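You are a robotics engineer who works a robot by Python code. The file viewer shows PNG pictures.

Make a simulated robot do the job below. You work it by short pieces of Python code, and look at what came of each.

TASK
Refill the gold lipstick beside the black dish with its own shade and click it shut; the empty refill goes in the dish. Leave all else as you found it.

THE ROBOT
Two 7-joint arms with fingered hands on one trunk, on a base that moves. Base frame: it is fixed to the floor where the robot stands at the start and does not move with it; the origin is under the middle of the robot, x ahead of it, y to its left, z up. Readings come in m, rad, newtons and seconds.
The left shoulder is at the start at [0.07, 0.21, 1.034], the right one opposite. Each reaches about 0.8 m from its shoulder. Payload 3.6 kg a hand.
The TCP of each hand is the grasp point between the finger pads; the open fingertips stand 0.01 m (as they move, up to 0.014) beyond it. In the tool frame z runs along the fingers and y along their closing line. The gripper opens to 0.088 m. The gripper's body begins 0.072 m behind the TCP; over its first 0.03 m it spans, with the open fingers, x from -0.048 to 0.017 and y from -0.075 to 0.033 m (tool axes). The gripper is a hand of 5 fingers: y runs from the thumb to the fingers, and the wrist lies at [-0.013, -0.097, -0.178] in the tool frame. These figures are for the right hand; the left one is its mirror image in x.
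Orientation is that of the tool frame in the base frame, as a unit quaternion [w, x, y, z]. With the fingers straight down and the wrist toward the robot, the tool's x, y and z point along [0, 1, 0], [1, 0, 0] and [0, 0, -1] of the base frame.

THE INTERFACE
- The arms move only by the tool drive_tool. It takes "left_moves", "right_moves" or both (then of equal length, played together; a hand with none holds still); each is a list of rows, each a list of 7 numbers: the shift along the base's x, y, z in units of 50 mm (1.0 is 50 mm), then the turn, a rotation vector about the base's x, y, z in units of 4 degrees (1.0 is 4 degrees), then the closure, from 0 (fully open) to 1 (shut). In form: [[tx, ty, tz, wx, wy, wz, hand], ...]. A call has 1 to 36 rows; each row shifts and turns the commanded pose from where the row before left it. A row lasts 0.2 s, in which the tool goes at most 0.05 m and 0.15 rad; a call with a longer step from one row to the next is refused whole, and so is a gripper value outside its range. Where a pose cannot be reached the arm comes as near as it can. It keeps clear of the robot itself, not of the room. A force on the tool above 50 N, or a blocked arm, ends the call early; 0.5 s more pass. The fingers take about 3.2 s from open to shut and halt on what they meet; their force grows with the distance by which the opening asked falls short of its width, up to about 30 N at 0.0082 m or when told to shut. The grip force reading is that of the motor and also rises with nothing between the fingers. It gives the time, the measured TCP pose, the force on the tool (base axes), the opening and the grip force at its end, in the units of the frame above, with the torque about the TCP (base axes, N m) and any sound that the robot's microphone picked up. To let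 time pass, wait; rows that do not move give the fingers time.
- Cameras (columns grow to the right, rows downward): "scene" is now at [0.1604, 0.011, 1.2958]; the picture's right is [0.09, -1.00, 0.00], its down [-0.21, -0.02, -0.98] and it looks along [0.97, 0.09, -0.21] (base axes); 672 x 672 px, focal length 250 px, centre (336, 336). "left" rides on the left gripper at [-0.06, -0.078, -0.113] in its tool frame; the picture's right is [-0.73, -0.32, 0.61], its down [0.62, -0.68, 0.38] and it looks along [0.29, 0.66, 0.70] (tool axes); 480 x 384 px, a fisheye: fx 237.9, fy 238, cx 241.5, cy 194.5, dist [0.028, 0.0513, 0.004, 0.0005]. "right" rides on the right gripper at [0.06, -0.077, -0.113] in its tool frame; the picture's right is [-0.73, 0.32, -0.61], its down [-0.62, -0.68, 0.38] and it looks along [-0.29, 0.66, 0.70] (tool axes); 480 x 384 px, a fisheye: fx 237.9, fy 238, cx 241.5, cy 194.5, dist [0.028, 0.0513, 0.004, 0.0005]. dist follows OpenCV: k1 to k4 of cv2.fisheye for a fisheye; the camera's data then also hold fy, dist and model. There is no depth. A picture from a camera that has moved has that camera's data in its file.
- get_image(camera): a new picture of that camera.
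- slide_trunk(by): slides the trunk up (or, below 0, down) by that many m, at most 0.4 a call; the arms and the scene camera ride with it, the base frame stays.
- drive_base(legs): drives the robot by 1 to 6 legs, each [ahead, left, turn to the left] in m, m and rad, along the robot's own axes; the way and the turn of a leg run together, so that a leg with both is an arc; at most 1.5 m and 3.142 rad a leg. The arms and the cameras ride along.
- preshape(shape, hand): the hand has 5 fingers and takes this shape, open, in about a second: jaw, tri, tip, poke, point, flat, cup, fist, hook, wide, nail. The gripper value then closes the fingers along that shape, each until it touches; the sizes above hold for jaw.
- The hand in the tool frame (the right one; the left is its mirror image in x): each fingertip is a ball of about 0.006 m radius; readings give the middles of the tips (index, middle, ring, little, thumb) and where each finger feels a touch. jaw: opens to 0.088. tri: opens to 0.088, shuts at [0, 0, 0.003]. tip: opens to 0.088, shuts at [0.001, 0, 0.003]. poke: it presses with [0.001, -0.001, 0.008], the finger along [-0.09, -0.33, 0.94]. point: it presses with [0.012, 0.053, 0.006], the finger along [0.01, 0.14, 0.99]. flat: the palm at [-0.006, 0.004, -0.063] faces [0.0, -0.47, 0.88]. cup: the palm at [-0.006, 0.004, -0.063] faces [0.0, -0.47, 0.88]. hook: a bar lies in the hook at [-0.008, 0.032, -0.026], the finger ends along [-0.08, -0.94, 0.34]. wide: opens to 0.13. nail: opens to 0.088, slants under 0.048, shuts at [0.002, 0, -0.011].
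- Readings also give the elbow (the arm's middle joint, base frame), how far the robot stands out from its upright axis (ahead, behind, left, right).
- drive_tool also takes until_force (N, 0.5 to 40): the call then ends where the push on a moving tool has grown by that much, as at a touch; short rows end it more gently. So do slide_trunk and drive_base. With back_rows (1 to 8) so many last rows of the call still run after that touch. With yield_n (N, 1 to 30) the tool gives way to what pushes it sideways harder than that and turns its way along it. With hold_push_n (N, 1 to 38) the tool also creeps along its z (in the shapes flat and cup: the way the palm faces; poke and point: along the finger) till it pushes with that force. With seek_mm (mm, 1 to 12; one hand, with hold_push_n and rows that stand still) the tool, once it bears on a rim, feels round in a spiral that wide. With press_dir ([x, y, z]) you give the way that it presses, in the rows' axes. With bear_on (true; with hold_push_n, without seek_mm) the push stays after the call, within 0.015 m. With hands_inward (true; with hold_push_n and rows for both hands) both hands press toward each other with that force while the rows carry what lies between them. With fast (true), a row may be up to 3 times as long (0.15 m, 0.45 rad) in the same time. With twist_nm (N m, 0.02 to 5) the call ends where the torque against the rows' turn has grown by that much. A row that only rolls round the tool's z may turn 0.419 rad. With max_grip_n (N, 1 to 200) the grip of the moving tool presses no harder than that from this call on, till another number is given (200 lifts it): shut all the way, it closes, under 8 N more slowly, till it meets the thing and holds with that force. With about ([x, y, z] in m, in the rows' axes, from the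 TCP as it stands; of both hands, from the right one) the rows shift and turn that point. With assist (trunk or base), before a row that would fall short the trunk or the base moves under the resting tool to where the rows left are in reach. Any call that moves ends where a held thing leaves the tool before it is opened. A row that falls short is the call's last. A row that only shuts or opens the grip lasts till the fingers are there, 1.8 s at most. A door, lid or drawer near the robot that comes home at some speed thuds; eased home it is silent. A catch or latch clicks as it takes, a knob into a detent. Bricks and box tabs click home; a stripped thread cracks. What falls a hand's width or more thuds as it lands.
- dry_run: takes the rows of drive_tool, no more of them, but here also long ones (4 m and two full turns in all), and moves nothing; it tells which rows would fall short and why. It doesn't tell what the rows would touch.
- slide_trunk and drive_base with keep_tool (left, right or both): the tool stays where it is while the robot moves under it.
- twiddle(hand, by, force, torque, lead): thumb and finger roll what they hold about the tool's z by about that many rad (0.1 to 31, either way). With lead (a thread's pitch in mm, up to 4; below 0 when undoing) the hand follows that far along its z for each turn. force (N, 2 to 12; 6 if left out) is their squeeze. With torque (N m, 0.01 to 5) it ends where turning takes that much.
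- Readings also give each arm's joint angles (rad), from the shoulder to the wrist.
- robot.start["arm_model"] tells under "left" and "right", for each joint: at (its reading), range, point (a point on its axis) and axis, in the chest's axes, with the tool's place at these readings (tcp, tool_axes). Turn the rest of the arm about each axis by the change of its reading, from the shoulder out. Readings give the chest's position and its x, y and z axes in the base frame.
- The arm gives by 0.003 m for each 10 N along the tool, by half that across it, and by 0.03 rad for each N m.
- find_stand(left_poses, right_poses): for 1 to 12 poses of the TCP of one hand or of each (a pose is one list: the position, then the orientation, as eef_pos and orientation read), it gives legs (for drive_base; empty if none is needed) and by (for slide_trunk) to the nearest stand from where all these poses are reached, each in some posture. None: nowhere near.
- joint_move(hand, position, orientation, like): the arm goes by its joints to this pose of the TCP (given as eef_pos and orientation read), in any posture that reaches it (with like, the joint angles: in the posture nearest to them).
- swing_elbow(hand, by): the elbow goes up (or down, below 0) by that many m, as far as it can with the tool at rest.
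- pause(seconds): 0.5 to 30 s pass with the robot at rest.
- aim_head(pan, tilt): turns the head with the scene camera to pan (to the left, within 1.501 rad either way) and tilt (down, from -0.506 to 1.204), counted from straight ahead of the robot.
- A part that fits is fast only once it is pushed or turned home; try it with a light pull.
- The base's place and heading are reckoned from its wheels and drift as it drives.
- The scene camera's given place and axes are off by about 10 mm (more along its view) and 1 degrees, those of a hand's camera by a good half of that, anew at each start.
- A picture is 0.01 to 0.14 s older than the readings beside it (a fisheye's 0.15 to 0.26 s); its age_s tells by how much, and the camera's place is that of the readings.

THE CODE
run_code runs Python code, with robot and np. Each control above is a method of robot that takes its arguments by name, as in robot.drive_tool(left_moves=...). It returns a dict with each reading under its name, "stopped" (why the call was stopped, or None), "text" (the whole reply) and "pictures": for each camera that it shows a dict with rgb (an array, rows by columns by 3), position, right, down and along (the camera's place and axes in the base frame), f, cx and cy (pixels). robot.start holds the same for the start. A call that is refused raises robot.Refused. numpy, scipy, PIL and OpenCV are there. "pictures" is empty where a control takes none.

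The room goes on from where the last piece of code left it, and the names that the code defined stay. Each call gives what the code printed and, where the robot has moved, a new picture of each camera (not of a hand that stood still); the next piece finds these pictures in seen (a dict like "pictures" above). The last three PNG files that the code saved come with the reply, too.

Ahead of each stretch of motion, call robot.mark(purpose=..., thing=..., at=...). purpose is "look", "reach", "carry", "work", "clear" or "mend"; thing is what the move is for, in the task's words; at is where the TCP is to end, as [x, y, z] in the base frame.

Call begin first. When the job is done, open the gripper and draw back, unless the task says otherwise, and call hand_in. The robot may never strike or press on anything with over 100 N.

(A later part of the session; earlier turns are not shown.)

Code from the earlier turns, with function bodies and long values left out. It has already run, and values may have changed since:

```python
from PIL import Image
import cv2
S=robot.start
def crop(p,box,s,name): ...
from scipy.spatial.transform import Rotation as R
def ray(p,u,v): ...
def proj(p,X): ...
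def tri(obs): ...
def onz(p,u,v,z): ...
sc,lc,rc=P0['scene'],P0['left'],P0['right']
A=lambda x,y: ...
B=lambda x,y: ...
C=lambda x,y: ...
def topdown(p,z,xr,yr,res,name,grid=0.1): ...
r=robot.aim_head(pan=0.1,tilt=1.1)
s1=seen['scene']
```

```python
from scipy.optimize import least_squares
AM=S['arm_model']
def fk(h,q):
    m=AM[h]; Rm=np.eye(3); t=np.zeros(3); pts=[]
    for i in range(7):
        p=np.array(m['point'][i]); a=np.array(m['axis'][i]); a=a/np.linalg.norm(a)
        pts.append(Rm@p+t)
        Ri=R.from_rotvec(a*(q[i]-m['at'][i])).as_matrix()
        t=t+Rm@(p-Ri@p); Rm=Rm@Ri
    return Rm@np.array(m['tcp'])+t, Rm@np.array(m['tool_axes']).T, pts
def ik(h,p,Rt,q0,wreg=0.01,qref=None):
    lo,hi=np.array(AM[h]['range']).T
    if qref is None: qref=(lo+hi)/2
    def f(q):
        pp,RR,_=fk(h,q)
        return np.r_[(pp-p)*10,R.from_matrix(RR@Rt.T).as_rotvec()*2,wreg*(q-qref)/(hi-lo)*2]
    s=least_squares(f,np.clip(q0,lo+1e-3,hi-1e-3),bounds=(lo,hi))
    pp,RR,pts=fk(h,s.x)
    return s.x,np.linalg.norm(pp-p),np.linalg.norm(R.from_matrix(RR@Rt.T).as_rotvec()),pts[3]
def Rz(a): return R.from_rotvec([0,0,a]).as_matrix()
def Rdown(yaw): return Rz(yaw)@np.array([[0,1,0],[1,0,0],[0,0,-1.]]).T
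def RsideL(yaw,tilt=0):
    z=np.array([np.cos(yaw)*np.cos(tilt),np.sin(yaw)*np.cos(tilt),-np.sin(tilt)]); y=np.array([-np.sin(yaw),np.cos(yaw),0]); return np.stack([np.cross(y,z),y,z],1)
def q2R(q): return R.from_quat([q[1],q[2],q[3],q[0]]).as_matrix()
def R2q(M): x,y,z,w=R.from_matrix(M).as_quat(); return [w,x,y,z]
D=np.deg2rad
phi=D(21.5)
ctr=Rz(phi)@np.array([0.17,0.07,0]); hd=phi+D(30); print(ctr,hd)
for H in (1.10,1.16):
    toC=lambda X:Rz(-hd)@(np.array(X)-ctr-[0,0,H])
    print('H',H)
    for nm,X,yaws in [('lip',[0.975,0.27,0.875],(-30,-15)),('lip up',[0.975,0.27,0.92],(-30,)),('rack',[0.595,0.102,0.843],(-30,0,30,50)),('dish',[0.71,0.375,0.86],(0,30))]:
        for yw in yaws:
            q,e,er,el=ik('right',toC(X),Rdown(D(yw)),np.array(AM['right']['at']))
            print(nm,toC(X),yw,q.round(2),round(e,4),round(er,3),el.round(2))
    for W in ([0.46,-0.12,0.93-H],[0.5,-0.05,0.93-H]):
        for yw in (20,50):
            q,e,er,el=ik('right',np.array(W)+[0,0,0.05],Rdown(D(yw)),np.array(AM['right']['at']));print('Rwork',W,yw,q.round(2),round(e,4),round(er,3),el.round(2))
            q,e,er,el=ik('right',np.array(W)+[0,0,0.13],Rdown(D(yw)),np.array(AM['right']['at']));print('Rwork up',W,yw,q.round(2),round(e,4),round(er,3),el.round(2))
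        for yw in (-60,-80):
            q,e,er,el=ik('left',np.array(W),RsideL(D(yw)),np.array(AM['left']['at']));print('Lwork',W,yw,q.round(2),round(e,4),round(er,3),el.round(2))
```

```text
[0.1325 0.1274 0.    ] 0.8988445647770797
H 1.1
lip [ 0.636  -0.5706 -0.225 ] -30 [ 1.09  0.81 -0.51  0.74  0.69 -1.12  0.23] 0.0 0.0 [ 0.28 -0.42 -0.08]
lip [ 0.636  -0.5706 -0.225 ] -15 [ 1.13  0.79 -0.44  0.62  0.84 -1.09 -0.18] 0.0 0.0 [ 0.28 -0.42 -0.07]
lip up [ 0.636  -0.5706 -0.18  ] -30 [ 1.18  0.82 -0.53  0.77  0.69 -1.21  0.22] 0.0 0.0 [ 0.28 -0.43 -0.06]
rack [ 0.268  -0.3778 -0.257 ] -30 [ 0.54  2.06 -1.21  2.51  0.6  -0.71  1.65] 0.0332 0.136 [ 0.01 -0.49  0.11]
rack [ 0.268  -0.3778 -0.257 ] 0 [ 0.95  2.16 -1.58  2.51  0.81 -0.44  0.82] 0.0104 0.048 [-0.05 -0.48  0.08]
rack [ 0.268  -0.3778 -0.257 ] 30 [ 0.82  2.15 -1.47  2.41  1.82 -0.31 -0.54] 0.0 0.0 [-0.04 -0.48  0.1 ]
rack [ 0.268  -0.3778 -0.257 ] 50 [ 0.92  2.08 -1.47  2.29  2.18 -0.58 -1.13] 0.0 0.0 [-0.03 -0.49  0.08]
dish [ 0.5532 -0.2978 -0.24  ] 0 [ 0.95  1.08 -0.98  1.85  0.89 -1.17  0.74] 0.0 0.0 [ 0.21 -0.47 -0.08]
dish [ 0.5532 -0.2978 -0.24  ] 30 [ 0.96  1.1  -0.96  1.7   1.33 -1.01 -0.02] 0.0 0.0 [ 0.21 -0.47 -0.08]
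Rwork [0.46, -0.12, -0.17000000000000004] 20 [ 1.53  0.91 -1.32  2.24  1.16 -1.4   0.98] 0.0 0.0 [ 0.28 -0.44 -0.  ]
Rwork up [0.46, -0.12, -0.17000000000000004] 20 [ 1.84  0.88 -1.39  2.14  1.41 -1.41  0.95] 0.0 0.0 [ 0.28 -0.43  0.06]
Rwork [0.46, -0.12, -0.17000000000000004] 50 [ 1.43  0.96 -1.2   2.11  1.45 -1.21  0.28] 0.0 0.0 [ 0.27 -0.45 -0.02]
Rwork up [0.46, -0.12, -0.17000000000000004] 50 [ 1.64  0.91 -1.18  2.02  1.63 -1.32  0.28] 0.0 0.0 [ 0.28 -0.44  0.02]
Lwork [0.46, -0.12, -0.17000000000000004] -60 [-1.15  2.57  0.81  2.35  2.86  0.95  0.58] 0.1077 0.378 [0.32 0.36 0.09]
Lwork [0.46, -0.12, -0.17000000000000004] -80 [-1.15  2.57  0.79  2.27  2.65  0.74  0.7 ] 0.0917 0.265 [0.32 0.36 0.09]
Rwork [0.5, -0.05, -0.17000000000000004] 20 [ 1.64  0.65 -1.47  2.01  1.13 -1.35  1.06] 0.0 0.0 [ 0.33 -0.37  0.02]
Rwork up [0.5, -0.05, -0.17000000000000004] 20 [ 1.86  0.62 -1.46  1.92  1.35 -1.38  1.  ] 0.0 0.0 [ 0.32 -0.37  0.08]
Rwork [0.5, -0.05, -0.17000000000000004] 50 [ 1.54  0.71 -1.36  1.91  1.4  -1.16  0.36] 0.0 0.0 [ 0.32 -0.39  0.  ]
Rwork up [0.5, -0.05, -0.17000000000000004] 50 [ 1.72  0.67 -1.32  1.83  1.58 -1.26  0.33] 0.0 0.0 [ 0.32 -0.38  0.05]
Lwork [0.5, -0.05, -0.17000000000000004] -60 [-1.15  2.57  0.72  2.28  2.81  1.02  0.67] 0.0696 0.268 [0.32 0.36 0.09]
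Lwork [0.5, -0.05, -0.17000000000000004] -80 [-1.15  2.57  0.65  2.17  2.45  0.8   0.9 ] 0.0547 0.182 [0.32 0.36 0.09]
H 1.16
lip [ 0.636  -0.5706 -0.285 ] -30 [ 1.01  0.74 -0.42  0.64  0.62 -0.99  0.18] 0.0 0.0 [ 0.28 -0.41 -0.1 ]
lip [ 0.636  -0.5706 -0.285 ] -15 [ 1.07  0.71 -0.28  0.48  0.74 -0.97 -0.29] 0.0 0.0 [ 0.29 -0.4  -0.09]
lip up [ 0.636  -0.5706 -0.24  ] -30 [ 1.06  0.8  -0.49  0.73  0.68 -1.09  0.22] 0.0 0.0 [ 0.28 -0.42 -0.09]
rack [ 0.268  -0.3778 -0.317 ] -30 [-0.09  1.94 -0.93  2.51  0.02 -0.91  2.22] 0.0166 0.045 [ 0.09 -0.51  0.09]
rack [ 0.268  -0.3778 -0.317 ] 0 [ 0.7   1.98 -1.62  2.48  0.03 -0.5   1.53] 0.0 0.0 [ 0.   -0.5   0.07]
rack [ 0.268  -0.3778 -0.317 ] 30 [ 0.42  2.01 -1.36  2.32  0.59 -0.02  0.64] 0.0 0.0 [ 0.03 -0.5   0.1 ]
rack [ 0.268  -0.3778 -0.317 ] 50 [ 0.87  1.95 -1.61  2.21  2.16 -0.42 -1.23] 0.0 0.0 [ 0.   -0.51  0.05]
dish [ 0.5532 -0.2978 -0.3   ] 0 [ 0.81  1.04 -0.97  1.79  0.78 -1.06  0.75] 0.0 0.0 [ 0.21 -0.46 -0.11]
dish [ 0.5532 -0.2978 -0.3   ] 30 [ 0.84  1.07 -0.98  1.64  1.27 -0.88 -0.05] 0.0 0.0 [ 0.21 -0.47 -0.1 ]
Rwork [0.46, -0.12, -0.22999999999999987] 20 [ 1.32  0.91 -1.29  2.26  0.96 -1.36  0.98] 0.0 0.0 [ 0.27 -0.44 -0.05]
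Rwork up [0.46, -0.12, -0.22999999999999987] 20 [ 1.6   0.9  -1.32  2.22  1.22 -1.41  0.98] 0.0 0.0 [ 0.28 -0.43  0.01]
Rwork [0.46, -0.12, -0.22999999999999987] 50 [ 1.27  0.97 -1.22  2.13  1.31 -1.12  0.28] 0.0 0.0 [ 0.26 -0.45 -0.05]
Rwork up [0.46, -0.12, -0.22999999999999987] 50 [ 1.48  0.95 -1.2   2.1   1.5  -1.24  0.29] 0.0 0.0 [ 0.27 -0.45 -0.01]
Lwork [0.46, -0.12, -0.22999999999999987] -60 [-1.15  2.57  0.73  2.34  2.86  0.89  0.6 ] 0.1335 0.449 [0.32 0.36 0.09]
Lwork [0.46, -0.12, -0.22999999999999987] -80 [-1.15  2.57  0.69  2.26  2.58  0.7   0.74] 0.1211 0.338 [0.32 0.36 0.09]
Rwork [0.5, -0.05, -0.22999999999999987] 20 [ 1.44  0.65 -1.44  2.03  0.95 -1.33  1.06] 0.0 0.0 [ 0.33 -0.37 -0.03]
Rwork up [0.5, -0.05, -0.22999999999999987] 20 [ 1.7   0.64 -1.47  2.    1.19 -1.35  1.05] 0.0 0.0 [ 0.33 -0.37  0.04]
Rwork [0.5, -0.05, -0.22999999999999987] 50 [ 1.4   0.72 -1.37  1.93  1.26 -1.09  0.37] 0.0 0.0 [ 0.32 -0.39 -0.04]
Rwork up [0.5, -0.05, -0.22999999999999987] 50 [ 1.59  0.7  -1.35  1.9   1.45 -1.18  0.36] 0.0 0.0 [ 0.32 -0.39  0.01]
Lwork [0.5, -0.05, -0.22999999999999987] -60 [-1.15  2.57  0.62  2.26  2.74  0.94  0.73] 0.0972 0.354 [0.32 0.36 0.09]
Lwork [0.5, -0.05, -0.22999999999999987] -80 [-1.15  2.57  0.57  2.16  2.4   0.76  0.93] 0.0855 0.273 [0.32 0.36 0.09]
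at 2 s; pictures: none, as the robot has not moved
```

```python
from scipy.spatial.transform import Slerp
from scipy.interpolate import PchipInterpolator
last=r
def pose(h,r=None):
    r=r or last
    return np.array(r[h+'_eef_pos']),q2R(r[h+'_orientation'])
def path(p0,R0,wps,R1,g0,g1,n=None,step=0.03,rstep=0.11,rot_end=1.0):
    P=np.array([p0]+list(wps),float); d=np.r_[0,np.cumsum(np.linalg.norm(np.diff(P,axis=0),axis=1)+1e-6)]
    ang=np.linalg.norm(R.from_matrix(R1@R0.T).as_rotvec())
    if n is None: n=int(min(36,max(3,np.ceil(max(d[-1]/step,ang/rstep/rot_end)*1.3))))
    u=np.linspace(0,1,n+1); s=0.5*u+0.5*(3*u**2-2*u**3)
    X=PchipInterpolator(d,P)(s*d[-1])
    Rs=Slerp([0,1],R.from_matrix([R0,R1]))(np.clip(s/rot_end,0,1))
    return [[*map(float,(X[i+1]-X[i])/0.05),*map(float,(Rs[i+1]*Rs[i].inv()).as_rotvec()/D(4)),float(g0+(g1-g0)*u[i+1])] for i in range(n)]
def show(r,hs=('left','right')):
    print('stopped',r['stopped'],'t',r['time'])
    for h in hs:
        print(h,r[h+'_eef_pos'],r[h+'_orientation'],'F',r[h+'_ft_force'],'T',r[h+'_ft_torque'],'w',r[h+'_gripper_width'],'gf',r[h+'_gripper_force'],'q',r[h+'_joint angles'])
        print('   tips',r[h+'_fingertips'])
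    for k in r:
        if k not in S: print('  ',k,':',r[k])
    for ln in r['text'].split('\n'):
        if ln.split(':')[0] not in r: print('  >>',ln[:400])
H=1.16
qn=np.array([0.8,0.4,-1.0,1.5,0,0,0])
for W in ([0.47,-0.15,0.90-H],[0.47,-0.2,0.90-H],[0.45,0.05,0.95-H]):
    for yw in (-60,-75,-90):
        for sd in (qn,np.array([0.8,0.4,-1.0,1.5,1.4,-0.7,0.5]),np.array([0.8,0.4,-1.0,1.5,-1.4,0.7,0.5])):
            q,e,er,el=ik('left',np.array(W),RsideL(D(yw)),sd);print('L',W,yw,q.round(2),round(e,4),round(er,3),el.round(2))
pl,Rl=pose('left'); pr,Rr=pose('right')
rowsL=path(pl,Rl,[[0.44,0.1,0.86]],RsideL(D(-70)),0,0.4,n=24)
d=robot.dry_run(left_moves=rowsL); print(d['text'])
```

```text
L [0.47, -0.15, -0.2599999999999999] -60 [ 0.13  0.02 -0.94  1.7   2.    0.59 -0.36] 0.0 0.0 [ 0.13  0.19 -0.3 ]
L [0.47, -0.15, -0.2599999999999999] -60 [-0.23 -0.4  -0.48  1.7  -0.29 -0.1   1.4 ] 0.0 0.0 [ 0.03  0.08 -0.28]
L [0.47, -0.15, -0.2599999999999999] -60 [-0.23 -0.4  -0.46  1.7  -2.86  0.08 -2.3 ] 0.0025 0.029 [ 0.03  0.08 -0.28]
L [0.47, -0.15, -0.2599999999999999] -75 [-0.01 -0.11 -0.6   1.72  0.26 -0.22  1.22] 0.0 0.0 [ 0.09  0.16 -0.3 ]
L [0.47, -0.15, -0.2599999999999999] -75 [-0.01 -0.11 -0.6   1.72  0.26 -0.22  1.22] 0.0 0.0 [ 0.09  0.16 -0.3 ]
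L [0.47, -0.15, -0.2599999999999999] -75 [-0.01 -0.11 -0.6   1.72 -2.86  0.22 -1.94] 0.0 0.0 [ 0.09  0.16 -0.3 ]
L [0.47, -0.15, -0.2599999999999999] -90 [ 0.3   0.18 -0.86  1.65  0.75 -0.15  1.17] 0.0 0.0 [ 0.18  0.24 -0.29]
L [0.47, -0.15, -0.2599999999999999] -90 [ 0.3   0.18 -0.86  1.65  0.75 -0.15  1.17] 0.0 0.0 [ 0.18  0.24 -0.29]
L [0.47, -0.15, -0.2599999999999999] -90 [ 0.31  0.19 -0.87  1.65 -2.47  0.14 -1.87] 0.0 0.0 [ 0.18  0.25 -0.28]
L [0.47, -0.2, -0.2599999999999999] -60 [ 0.11 -0.16 -0.91  1.55  1.86  0.54 -0.34] 0.0 0.0 [ 0.12  0.14 -0.29]
L [0.47, -0.2, -0.2599999999999999] -60 [ 0.11 -0.16 -0.91  1.55  1.86  0.54 -0.34] 0.0 0.0 [ 0.12  0.14 -0.29]
L [0.47, -0.2, -0.2599999999999999] -60 [ 1.72 -0.4  -2.43  1.67 -2.86  1.41  0.9 ] 0.0178 0.242 [0.34 0.07 0.02]
L [0.47, -0.2, -0.2599999999999999] -75 [-0.01 -0.27 -0.6   1.59  0.24 -0.18  1.12] 0.0 0.0 [ 0.09  0.11 -0.29]
L [0.47, -0.2, -0.2599999999999999] -75 [-0.01 -0.27 -0.6   1.59  0.24 -0.18  1.12] 0.0 0.0 [ 0.09  0.11 -0.29]
L [0.47, -0.2, -0.2599999999999999] -75 [-0.01 -0.27 -0.6   1.59 -2.86  0.18 -2.08] 0.0 0.0 [ 0.09  0.11 -0.29]
L [0.47, -0.2, -0.2599999999999999] -90 [ 0.3   0.02 -0.85  1.54  0.66 -0.16  1.16] 0.0 0.0 [ 0.18  0.19 -0.29]
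L [0.47, -0.2, -0.2599999999999999] -90 [ 0.3   0.02 -0.85  1.54  0.66 -0.16  1.16] 0.0 0.0 [ 0.18  0.19 -0.29]
L [0.47, -0.2, -0.2599999999999999] -90 [ 0.32  0.04 -0.87  1.54 -2.58  0.15 -1.86] 0.0 0.0 [ 0.18  0.2  -0.29]
L [0.45, 0.05, -0.20999999999999996] -60 [-0.27  0.2  -0.31  2.25  0.13 -0.36  1.55] 0.0 0.0 [ 0.01  0.26 -0.3 ]
L [0.45, 0.05, -0.20999999999999996] -60 [-0.27  0.2  -0.31  2.25  0.13 -0.36  1.55] 0.0 0.0 [ 0.01  0.26 -0.3 ]
L [0.45, 0.05, -0.20999999999999996] -60 [-0.29  0.13 -0.27  2.25 -2.86  0.38 -1.78] 0.0 0.0 [ 0.01  0.24 -0.3 ]
L [0.45, 0.05, -0.20999999999999996] -75 [-0.09  0.54 -0.41  2.17  0.58 -0.25  1.46] 0.0 0.0 [ 0.07  0.36 -0.27]
L [0.45, 0.05, -0.20999999999999996] -75 [-0.09  0.54 -0.41  2.17  0.58 -0.25  1.46] 0.0 0.0 [ 0.07  0.36 -0.27]
L [0.45, 0.05, -0.20999999999999996] -75 [-0.08  0.56 -0.43  2.17 -2.62  0.24 -1.61] 0.0 0.0 [ 0.07  0.36 -0.27]
L [0.45, 0.05, -0.20999999999999996] -90 [ 0.44  0.96 -1.    2.04  0.99  0.12  1.46] 0.0 0.0 [ 0.17  0.45 -0.17]
L [0.45, 0.05, -0.20999999999999996] -90 [ 0.12  0.74 -0.55  2.04  1.79 -0.24  0.48] 0.0 0.0 [ 0.12  0.41 -0.23]
L [0.45, 0.05, -0.20999999999999996] -90 [ 0.5   0.98 -1.08  2.04 -1.97 -0.16 -1.85] 0.0 0.0 [ 0.17  0.45 -0.16]
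every row is in reach
left fingertips at the last pose, as now bent (base frame): [[0.486, 0.114, 0.866], [0.488, 0.114, 0.852], [0.487, 0.117, 0.838], [0.479, 0.131, 0.825], [0.393, 0.081, 0.861]]
at 2 s; pictures: scene
```

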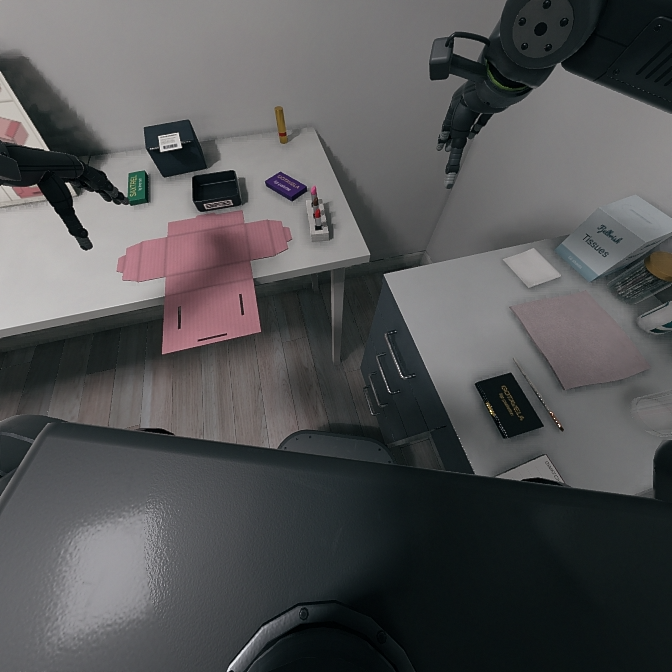

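```python
robot.mark(purpose="reach",thing="gold lipstick",at=[0.975,0.27,0.875])
last=robot.slide_trunk(by=0.135); print(last['stopped'],last['chest position'],last['stands out'])
last=robot.preshape(shape='tri',hand='right')
last=robot.preshape(shape='tri',hand='left'); show(last)
pl,Rl=pose('left')
rowsL=path(pl,Rl,[[0.45,0.06,0.99]],RsideL(D(-85)),0,0.35,n=22)
d=robot.dry_run(left_moves=rowsL); print(d['text'])
if d['text'].startswith('every row'):
    robot.mark(purpose="reach",thing="gold lipstick's case (holding hand made ready)",at=[0.45,0.06,0.99])
    last=robot.drive_tool(left_moves=rowsL); print(last['text'])
```

```text
None [0.0025, 0.0012, 1.1687] [0.621, 0.267, 0.584, 0.44]
stopped None t 5.7
left [0.4112, 0.3918, 1.0941] [0.0, 0.707, 0.707, -0.001] F [0.0, 0.2, 1.0] T [0.0, 0.0, 0.0] w 0.0862 gf 0.1 q [-0.744, 1.449, 1.182, 2.183, 1.431, -1.412, 0.506]
   tips [[-0.0069, 0.0493, 0.0014], [0.0069, 0.0501, 0.0025], [0.0215, -0.0061, -0.044], [0.0299, -0.0082, -0.0458], [-0.0002, -0.0495, 0.0008]]
right [0.5567, -0.1144, 1.1345] [0.0, 0.707, 0.707, -0.001] F [-0.3, -0.9, 0.7] T [-0.02, -0.01, 0.0] w 0.0864 gf 0.1 q [1.969, 0.667, -1.623, 1.784, 1.333, -1.414, 1.14]
   tips [[0.0072, 0.0493, 0.0016], [-0.007, 0.05, 0.0034], [-0.0207, -0.0059, -0.0459], [-0.031, -0.0069, -0.0515], [-0.0004, -0.0501, 0.0008]]
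left hand would fall short: row 16, 17, 18, 19, 20, 21, 22 (row 16: joint 1, 7 at its end (1 is at the shoulder); short by 0.011 m and 0.052 rad; another posture of the arm reaches the last pose; with assist the robot looks for a place from which the rows are in reach)
left fingertips at the last pose, as now bent (base frame): [[0.498, 0.062, 0.998], [0.5, 0.061, 0.984], [0.44, 0.103, 0.97], [0.437, 0.105, 0.961], [0.4, 0.054, 0.991]]
at 6 s; pictures: scene, right, left
```

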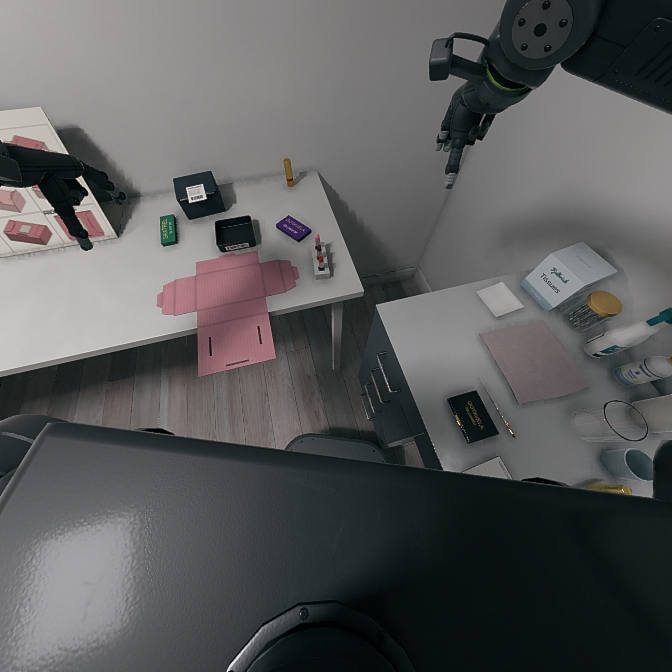

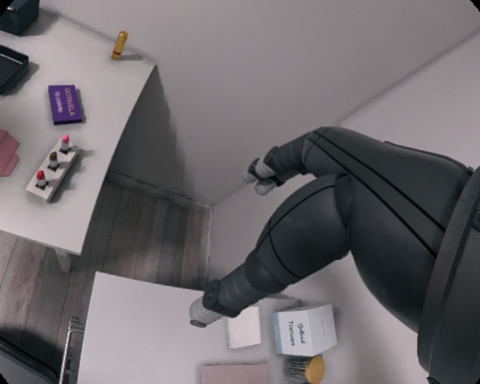

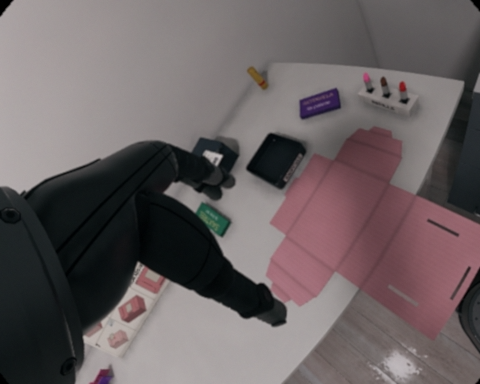

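```python
P2=dict(seen)
crop(P2['scene'],(440,380,672,510),6,'a.png')
crop(P2['right'],(0,10,170,210),6,'b.png')
crop(P2['left'],(230,50,440,200),6,'c.png')
print(onz(P2['scene'],585,487,0.76),onz(P2['scene'],632,491,0.76))
```

```text
[ 0.1283 -0.4959  0.76  ] [ 0.1306 -0.5872  0.76  ]
at 6 s; pictures: a.png, b.png, c.png
```

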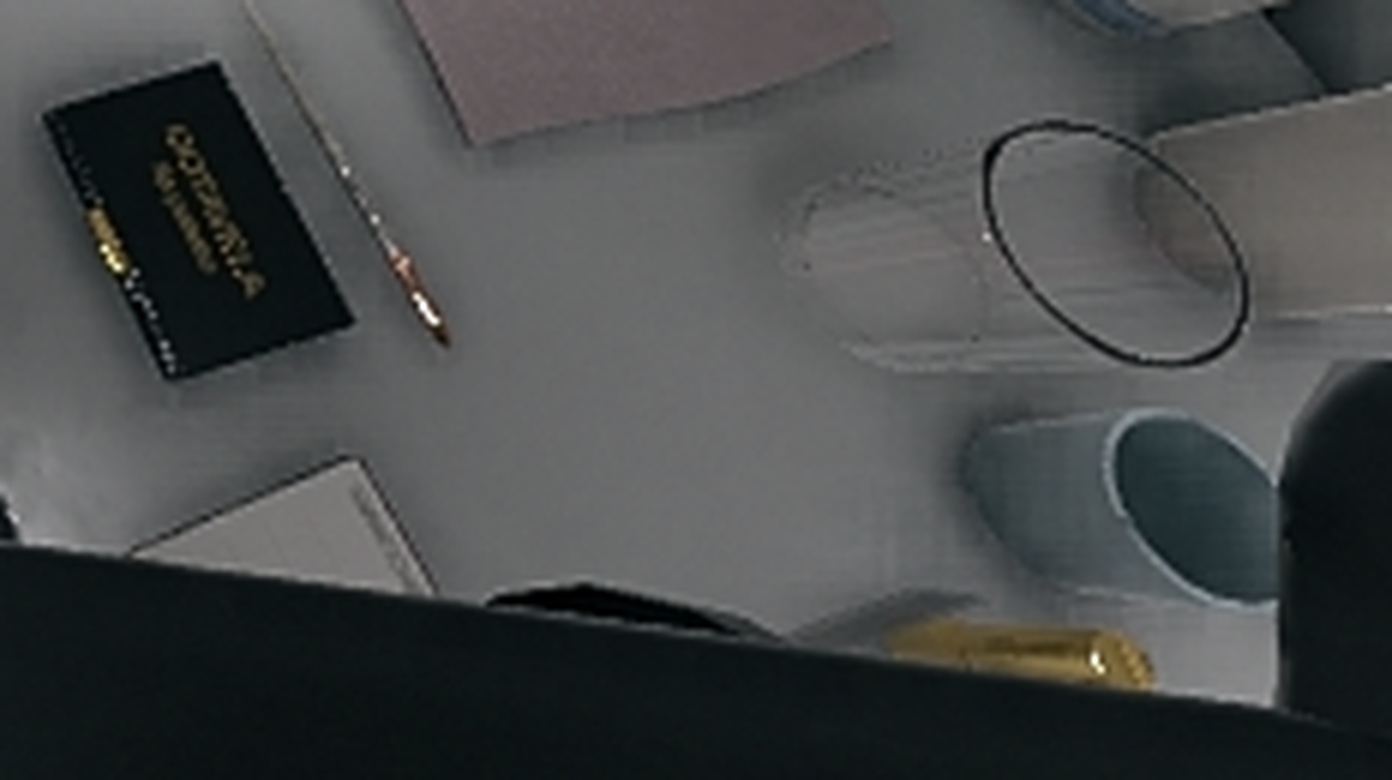

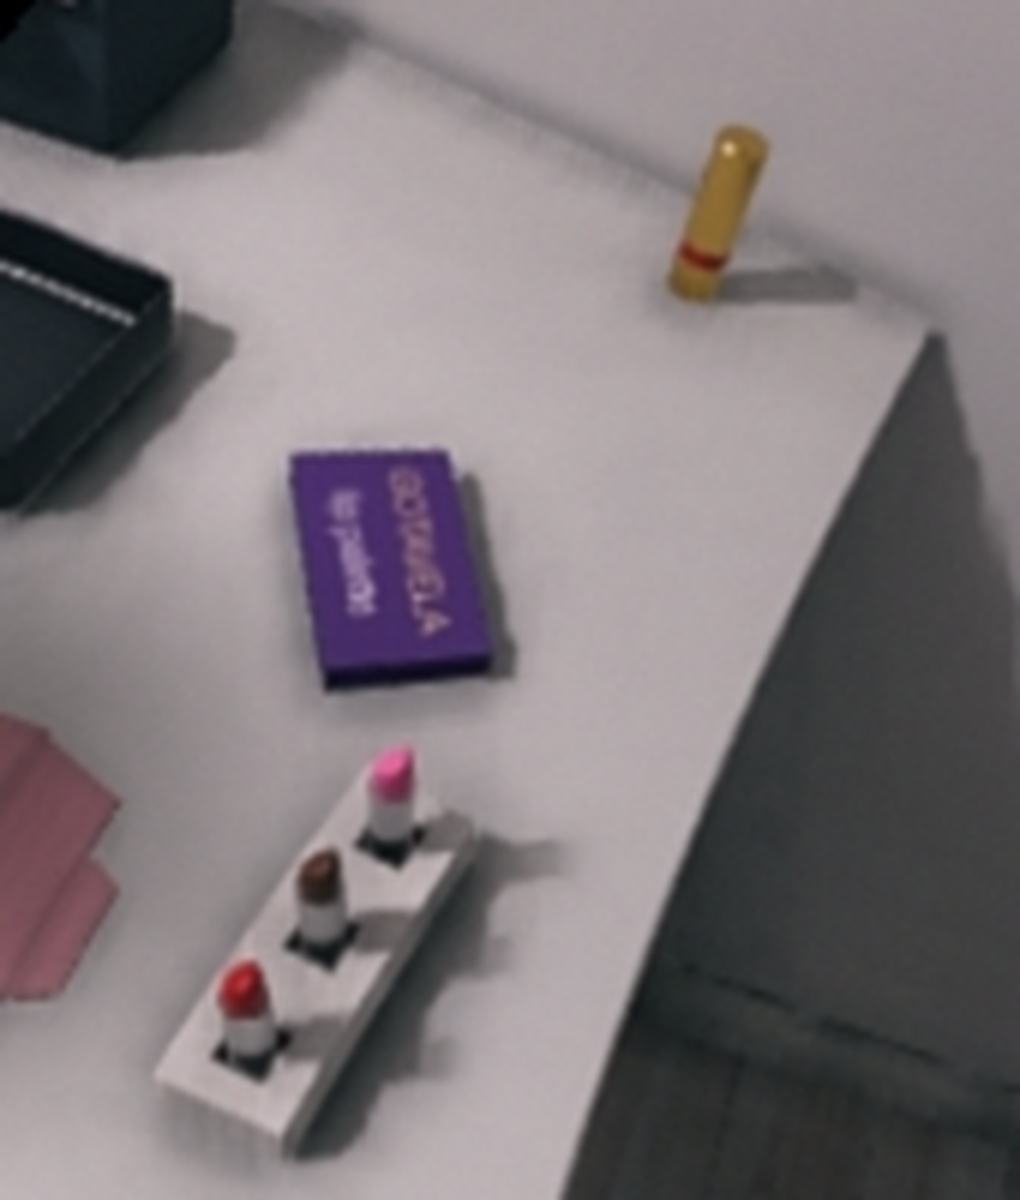

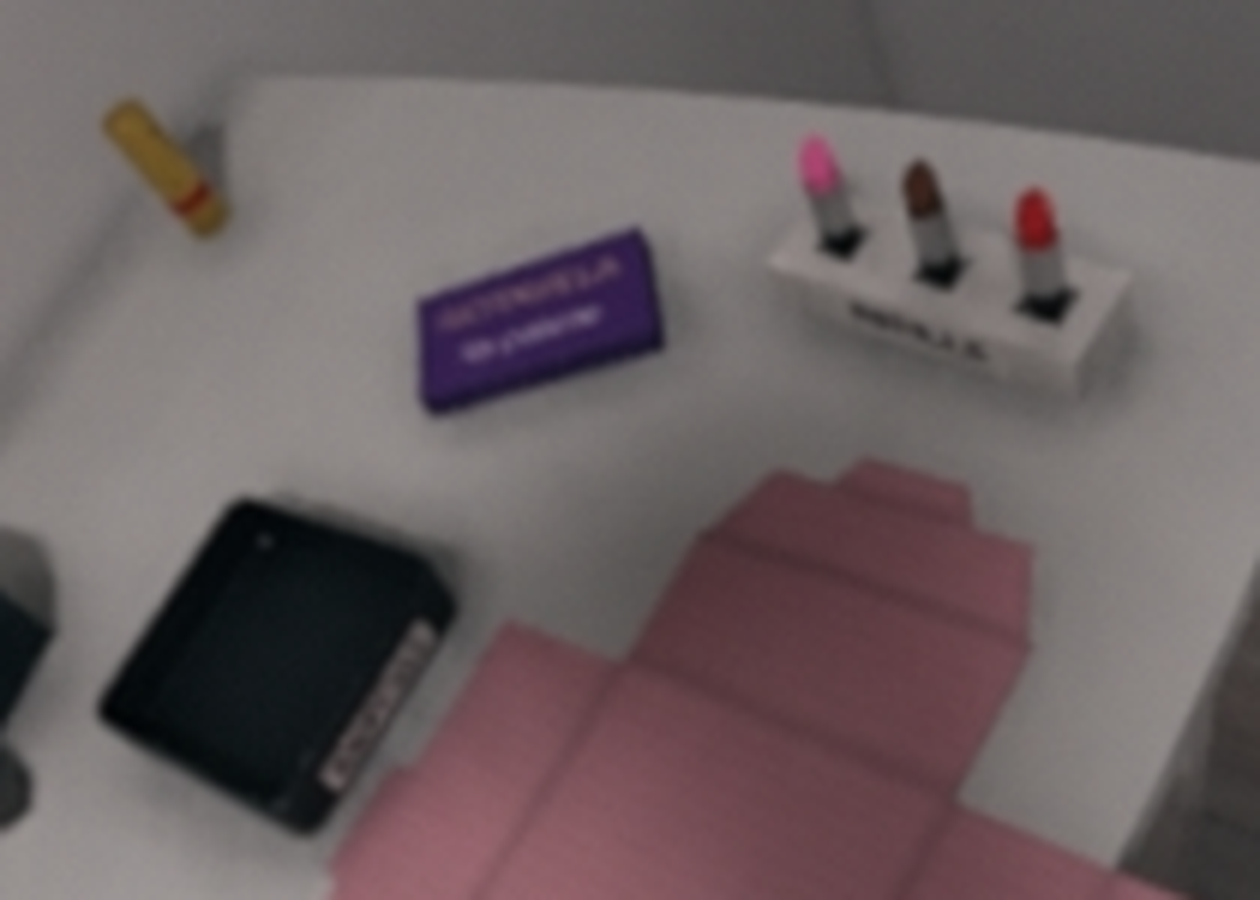

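```python
robot.mark(purpose="look",thing="the other gold lipstick, to tell which one is beside the black dish",at=list(last['right_eef_pos']))
last=robot.aim_head(pan=-1.3,tilt=0.75)
s2=last['pictures']['scene'] if last['pictures'] else robot.get_image(camera='scene')['pictures']['scene']
crop(s2,(100,150,672,560),2,'a.png')
```

```text
at 8 s; pictures: scene, a.png
```

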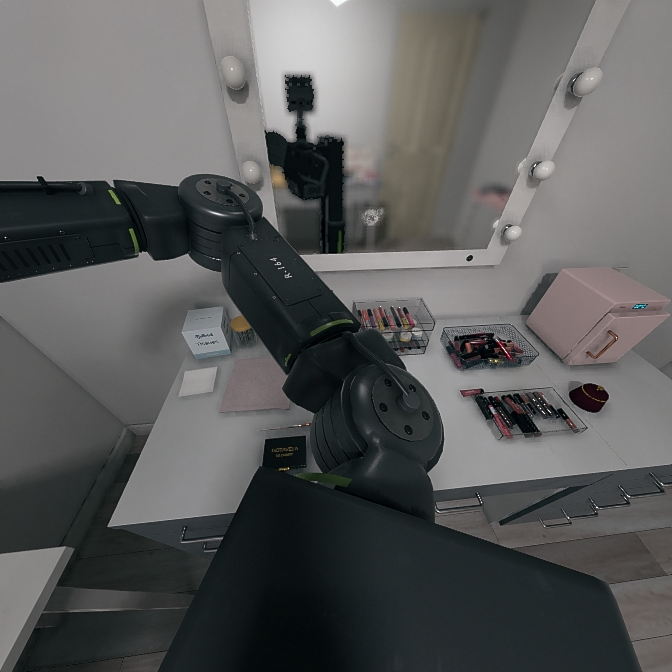

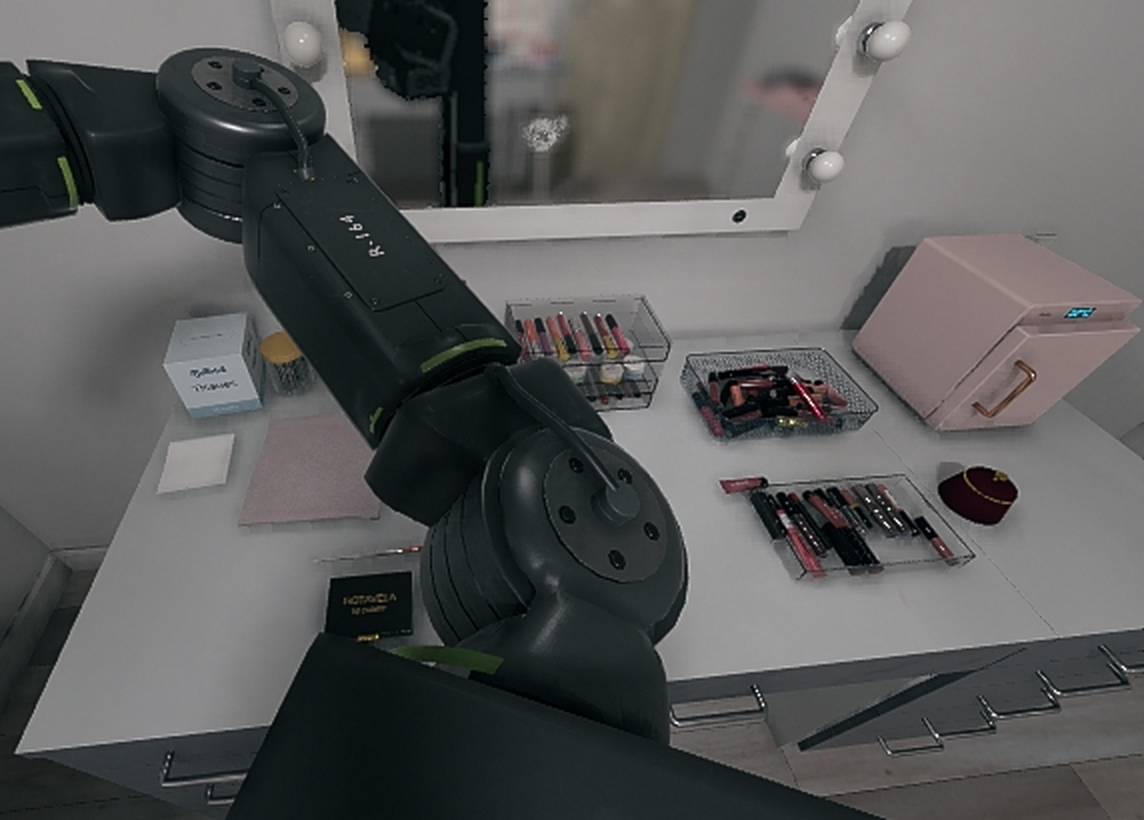

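```python
ch=np.array(last['chest position']); q0=np.array(last['left_joint angles'])
for yw in (-75,-85):
  for qref in ([0.3,0.7,-0.8,2.0,0.8,-0.4,1.2],[0.3,0.7,-0.6,2.0,1.4,-0.5,0.6]):
    qref=np.array(qref)
    for W in ([0.45,0.06,0.99],[0.47,-0.1,0.94]):
        q,e,er,el=ik('left',np.array(W)-ch,RsideL(D(yw)),qref,qref=qref); print(yw,W,q.round(2),round(e,4),(el+ch).round(2))
qref=np.array([0.3,0.7,-0.6,2.0,1.4,-0.5,0.6])
q1,_,_,_=ik('left',np.array([0.45,0.06,0.99])-ch,RsideL(D(-85)),qref,qref=qref)
for s in np.linspace(0,1,9):
    p,RR,pts=fk('left',q0+(q1-q0)*s); print((p+ch).round(3),RR[:,2].round(2),(pts[3]+ch).round(2),(pts[5]+ch).round(2))
```

```text
-75 [0.45, 0.06, 0.99] [-0.09  0.55 -0.35  2.26  0.59 -0.35  1.5 ] 0.0 [0.08 0.36 0.9 ]
-75 [0.47, -0.1, 0.94] [ 0.02  0.07 -0.61  1.92  0.16 -0.32  1.49] 0.0 [0.1  0.21 0.86]
-75 [0.45, 0.06, 0.99] [-0.14  0.4  -0.24  2.26  0.82 -0.46  1.18] 0.0 [0.06 0.32 0.88]
-75 [0.47, -0.1, 0.94] [-0.06 -0.06 -0.5   1.92  0.47 -0.37  1.05] 0.0 [0.08 0.18 0.86]
-85 [0.45, 0.06, 0.99] [ 0.1   0.79 -0.52  2.17  1.06 -0.19  1.25] 0.0 [0.12 0.42 0.95]
-85 [0.47, -0.1, 0.94] [ 0.18  0.24 -0.72  1.87  0.51 -0.28  1.38] 0.0 [0.15 0.27 0.88]
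-85 [0.45, 0.06, 0.99] [-0.01  0.61 -0.33  2.17  1.25 -0.38  0.95] 0.0 [0.1  0.38 0.91]
-85 [0.47, -0.1, 0.94] [ 0.1   0.13 -0.59  1.87  0.77 -0.36  1.01] 0.0 [0.12 0.23 0.87]
[0.41  0.392 1.097] [ 0.  0. -1.] [0.07 0.52 1.15] [0.31 0.4  1.27]
[0.416 0.388 1.06 ] [ 0.04 -0.16 -0.99] [0.06 0.51 1.12] [0.31 0.42 1.23]
[0.423 0.373 1.024] [ 0.08 -0.33 -0.94] [0.04 0.51 1.09] [0.31 0.43 1.18]
[0.432 0.345 0.993] [ 0.12 -0.5  -0.86] [0.04 0.5  1.06] [0.31 0.43 1.14]
[0.441 0.305 0.969] [ 0.15 -0.66 -0.74] [0.04 0.48 1.02] [0.32 0.41 1.09]
[0.45  0.253 0.955] [ 0.17 -0.79 -0.59] [0.05 0.46 0.99] [0.32 0.38 1.05]
[0.457 0.193 0.954] [ 0.17 -0.9  -0.41] [0.06 0.44 0.96] [0.33 0.34 1.01]
[0.458 0.128 0.966] [ 0.14 -0.97 -0.21] [0.08 0.41 0.93] [0.34 0.29 0.99]
[0.45 0.06 0.99] [ 0.09 -1.    0.  ] [0.1  0.38 0.91] [0.34 0.23 0.98]
at 8 s; pictures: none, as the robot has not moved
```

```python
robot.mark(purpose="reach",thing="gold lipstick's case (holding hand made ready)",at=[0.45,0.06,0.99])
last=robot.joint_move(hand='left',position=[0.45,0.06,0.99],orientation=[float(v) for v in R2q(RsideL(D(-85)))],like=[float(v) for v in q1])
show(last,('left',)); print(last['left_elbow'],last['stands out'])
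def leg(a,b):
    th=b[2]-a[2]; d=(Rz(-a[2])@np.array([b[0]-a[0],b[1]-a[1],0]))[:2]
    V=np.array([[np.sin(th),-(1-np.cos(th))],[1-np.cos(th),np.sin(th)]])/th
    return [*map(float,np.linalg.solve(V,d)),float(th)]
if last['stopped'] is None:
    b0=last['robot x, y, heading']; b1=[0.01,0.055,0.15]; b2=[0.135,0.140,0.84]
    legs=[leg(b0,b1),leg(b1,b2)]; print(legs)
    robot.mark(purpose="reach",thing="gold lipstick beside the black dish",at=[0.975,0.27,0.875])
    last=robot.drive_base(legs=legs); show(last); print(last['robot x, y, heading'],last['chest position'],last['chest axes'])
```

```text
stopped None t 11.4
left [0.4516, 0.0593, 0.9899] [0.522, 0.477, 0.522, -0.477] F [-0.9, 0.0, 0.5] T [0.04, 0.0, 0.0] w 0.0862 gf 0.1 q [0.534, 1.056, -1.089, 2.183, 2.028, 0.23, 0.483]
   tips [[-0.0069, 0.0493, 0.0014], [0.0069, 0.0501, 0.0025], [0.0211, -0.0063, -0.0461], [0.0295, -0.0074, -0.0509], [-0.0002, -0.0495, 0.0008]]
[0.1719, 0.4652, 1.0247] [0.62, 0.267, 0.536, 0.441]
[[0.013374372232244776, 0.055633854264330325, 0.155], [0.15339876845447561, 0.015728547359409886, 0.69]]
stopped None t 14.7
left [0.3835, 0.5217, 0.9904] [0.672, 0.218, 0.674, -0.219] F [-0.8, -0.2, -0.3] T [-0.02, 0.02, 0.02] w 0.0862 gf 0.0 q [0.536, 1.058, -1.091, 2.185, 2.032, 0.232, 0.48]
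   tips [[-0.0069, 0.0493, 0.0014], [0.0069, 0.0501, 0.0025], [0.0211, -0.0063, -0.0461], [0.0295, -0.0074, -0.0509], [-0.0002, -0.0495, 0.0008]]
right [0.5853, 0.4853, 1.1325] [0.0, 0.351, 0.936, -0.002] F [-0.2, -0.2, 0.8] T [-0.01, -0.02, -0.02] w 0.0864 gf 0.1 q [1.967, 0.667, -1.625, 1.785, 1.333, -1.412, 1.141]
   tips [[0.0072, 0.0493, 0.0016], [-0.007, 0.05, 0.0034], [-0.0207, -0.0059, -0.0459], [-0.031, -0.0069, -0.0515], [-0.0004, -0.0501, 0.0008]]
[0.1343, 0.1419, 0.857] [0.1332, 0.1463, 1.1688] [[0.6577, 0.7532, -0.003], [-0.7532, 0.6577, -0.0005], [0.0016, 0.0026, 1.0]]
at 15 s; pictures: scene, right, left
```

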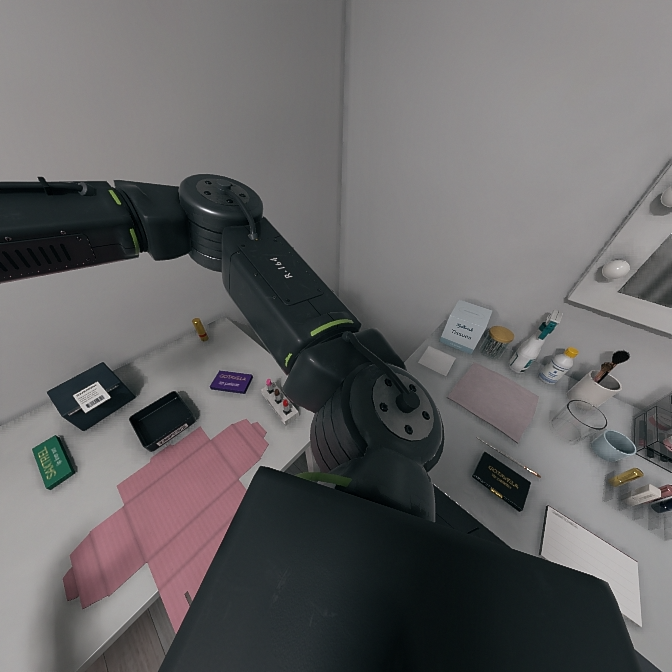

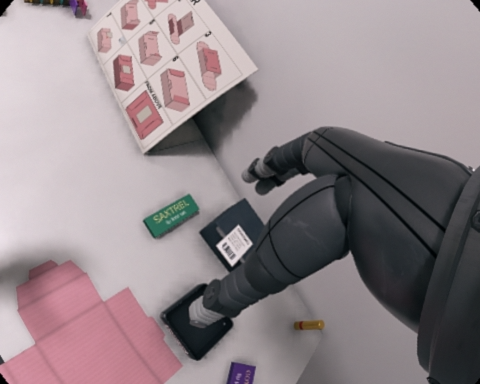

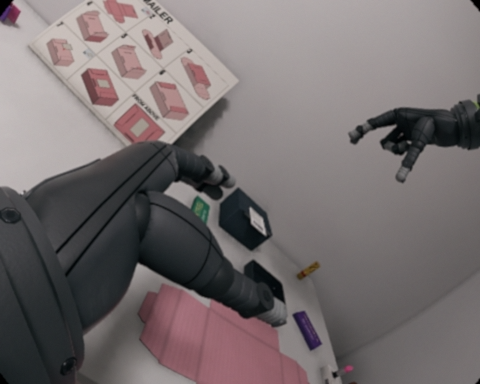

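```python
P3=dict(seen); L3=last
robot.mark(purpose="look",thing="gold lipstick beside the black dish",at=list(last['right_eef_pos']))
last=robot.aim_head(pan=-0.4,tilt=0.65)
def grab(c,n=1):
    ps=[robot.get_image(camera=c) for _ in range(n)]
    p=dict(ps[-1]['pictures'][c]); p['rgb']=np.mean([np.array(x['pictures'][c]['rgb'],float) for x in ps],0).round().astype(np.uint8)
    return p
s3=grab('scene',3)
def zoom(p,c,half,s,marks=(),gain=1.0):
    x0,y0=int(round(c[0]-half)),int(round(c[1]-half))
    im=Image.fromarray(np.array(p['rgb'],dtype=np.uint8)).crop((x0,y0,x0+2*half,y0+2*half)).resize((2*half*s,2*half*s),Image.BICUBIC)
    im=np.array(im)
    if gain!=1.0: im=(255*(im/255.)**(1/gain)).astype(np.uint8)
    st=10 if half<60 else 20
    for x in range(-(-x0//st)*st,x0+2*half,st): cv2.line(im,((x-x0)*s,0),((x-x0)*s,8),(255,255,0),1); cv2.putText(im,str(x),((x-x0)*s+2,20),0,0.4,(255,255,0))
    for y in range(-(-y0//st)*st,y0+2*half,st): cv2.line(im,(0,(y-y0)*s),(8,(y-y0)*s),(255,255,0),1); cv2.putText(im,str(y),(10,(y-y0)*s+4),0,0.4,(255,255,0))
    for X in marks:
        for u,v in np.atleast_2d(proj(p,X)): cv2.circle(im,(int(round((u-x0)*s)),int(round((v-y0)*s))),1,(0,255,0),-1)
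    print('origin',x0,y0,'scale',s)
    return im
def save(ims,name): Image.fromarray(np.concatenate(ims,1)).save(name)
Lp=np.array([0.975,0.27,0.845])
save([zoom(p,proj(p,Lp),25,12) for p in (s3,P3['scene'])],'a.png')
save([zoom(p,proj(p,Lp),25,12) for p in (P3['right'],P3['left'])],'b.png')
def tips(h,r=None):
    r=r or last; p,Rm=pose(h,r); return p+np.array(r[h+'_fingertips'])@Rm.T
tr=tips('right',L3); tl=tips('left',L3)
top=np.concatenate([zoom(P3['right'],proj(P3['right'],tr[i]),30,8,[tr],1.3) for i in (0,4)]+[zoom(P3['left'],proj(P3['left'],(tr[0]+tr[4])/2),40,6,[tr],1.3)],1)
bot=np.concatenate([zoom(P3['left'],proj(P3['left'],tl[i]),30,8,[tl],1.3) for i in (0,4)]+[zoom(s3,proj(s3,(tl[0]+tl[4])/2),40,6,[tl],1.3)],1)
Image.fromarray(np.concatenate([top,bot],0)).save('c.png')
```

```text
origin 391 318 scale 12
origin 177 305 scale 12
origin 283 305 scale 12
origin 289 250 scale 12
origin 223 153 scale 8
origin 179 284 scale 8
origin 338 116 scale 6
origin 201 151 scale 8
origin 248 282 scale 8
origin 174 390 scale 6
at 16 s; pictures: scene, a.png, b.png, c.png
```

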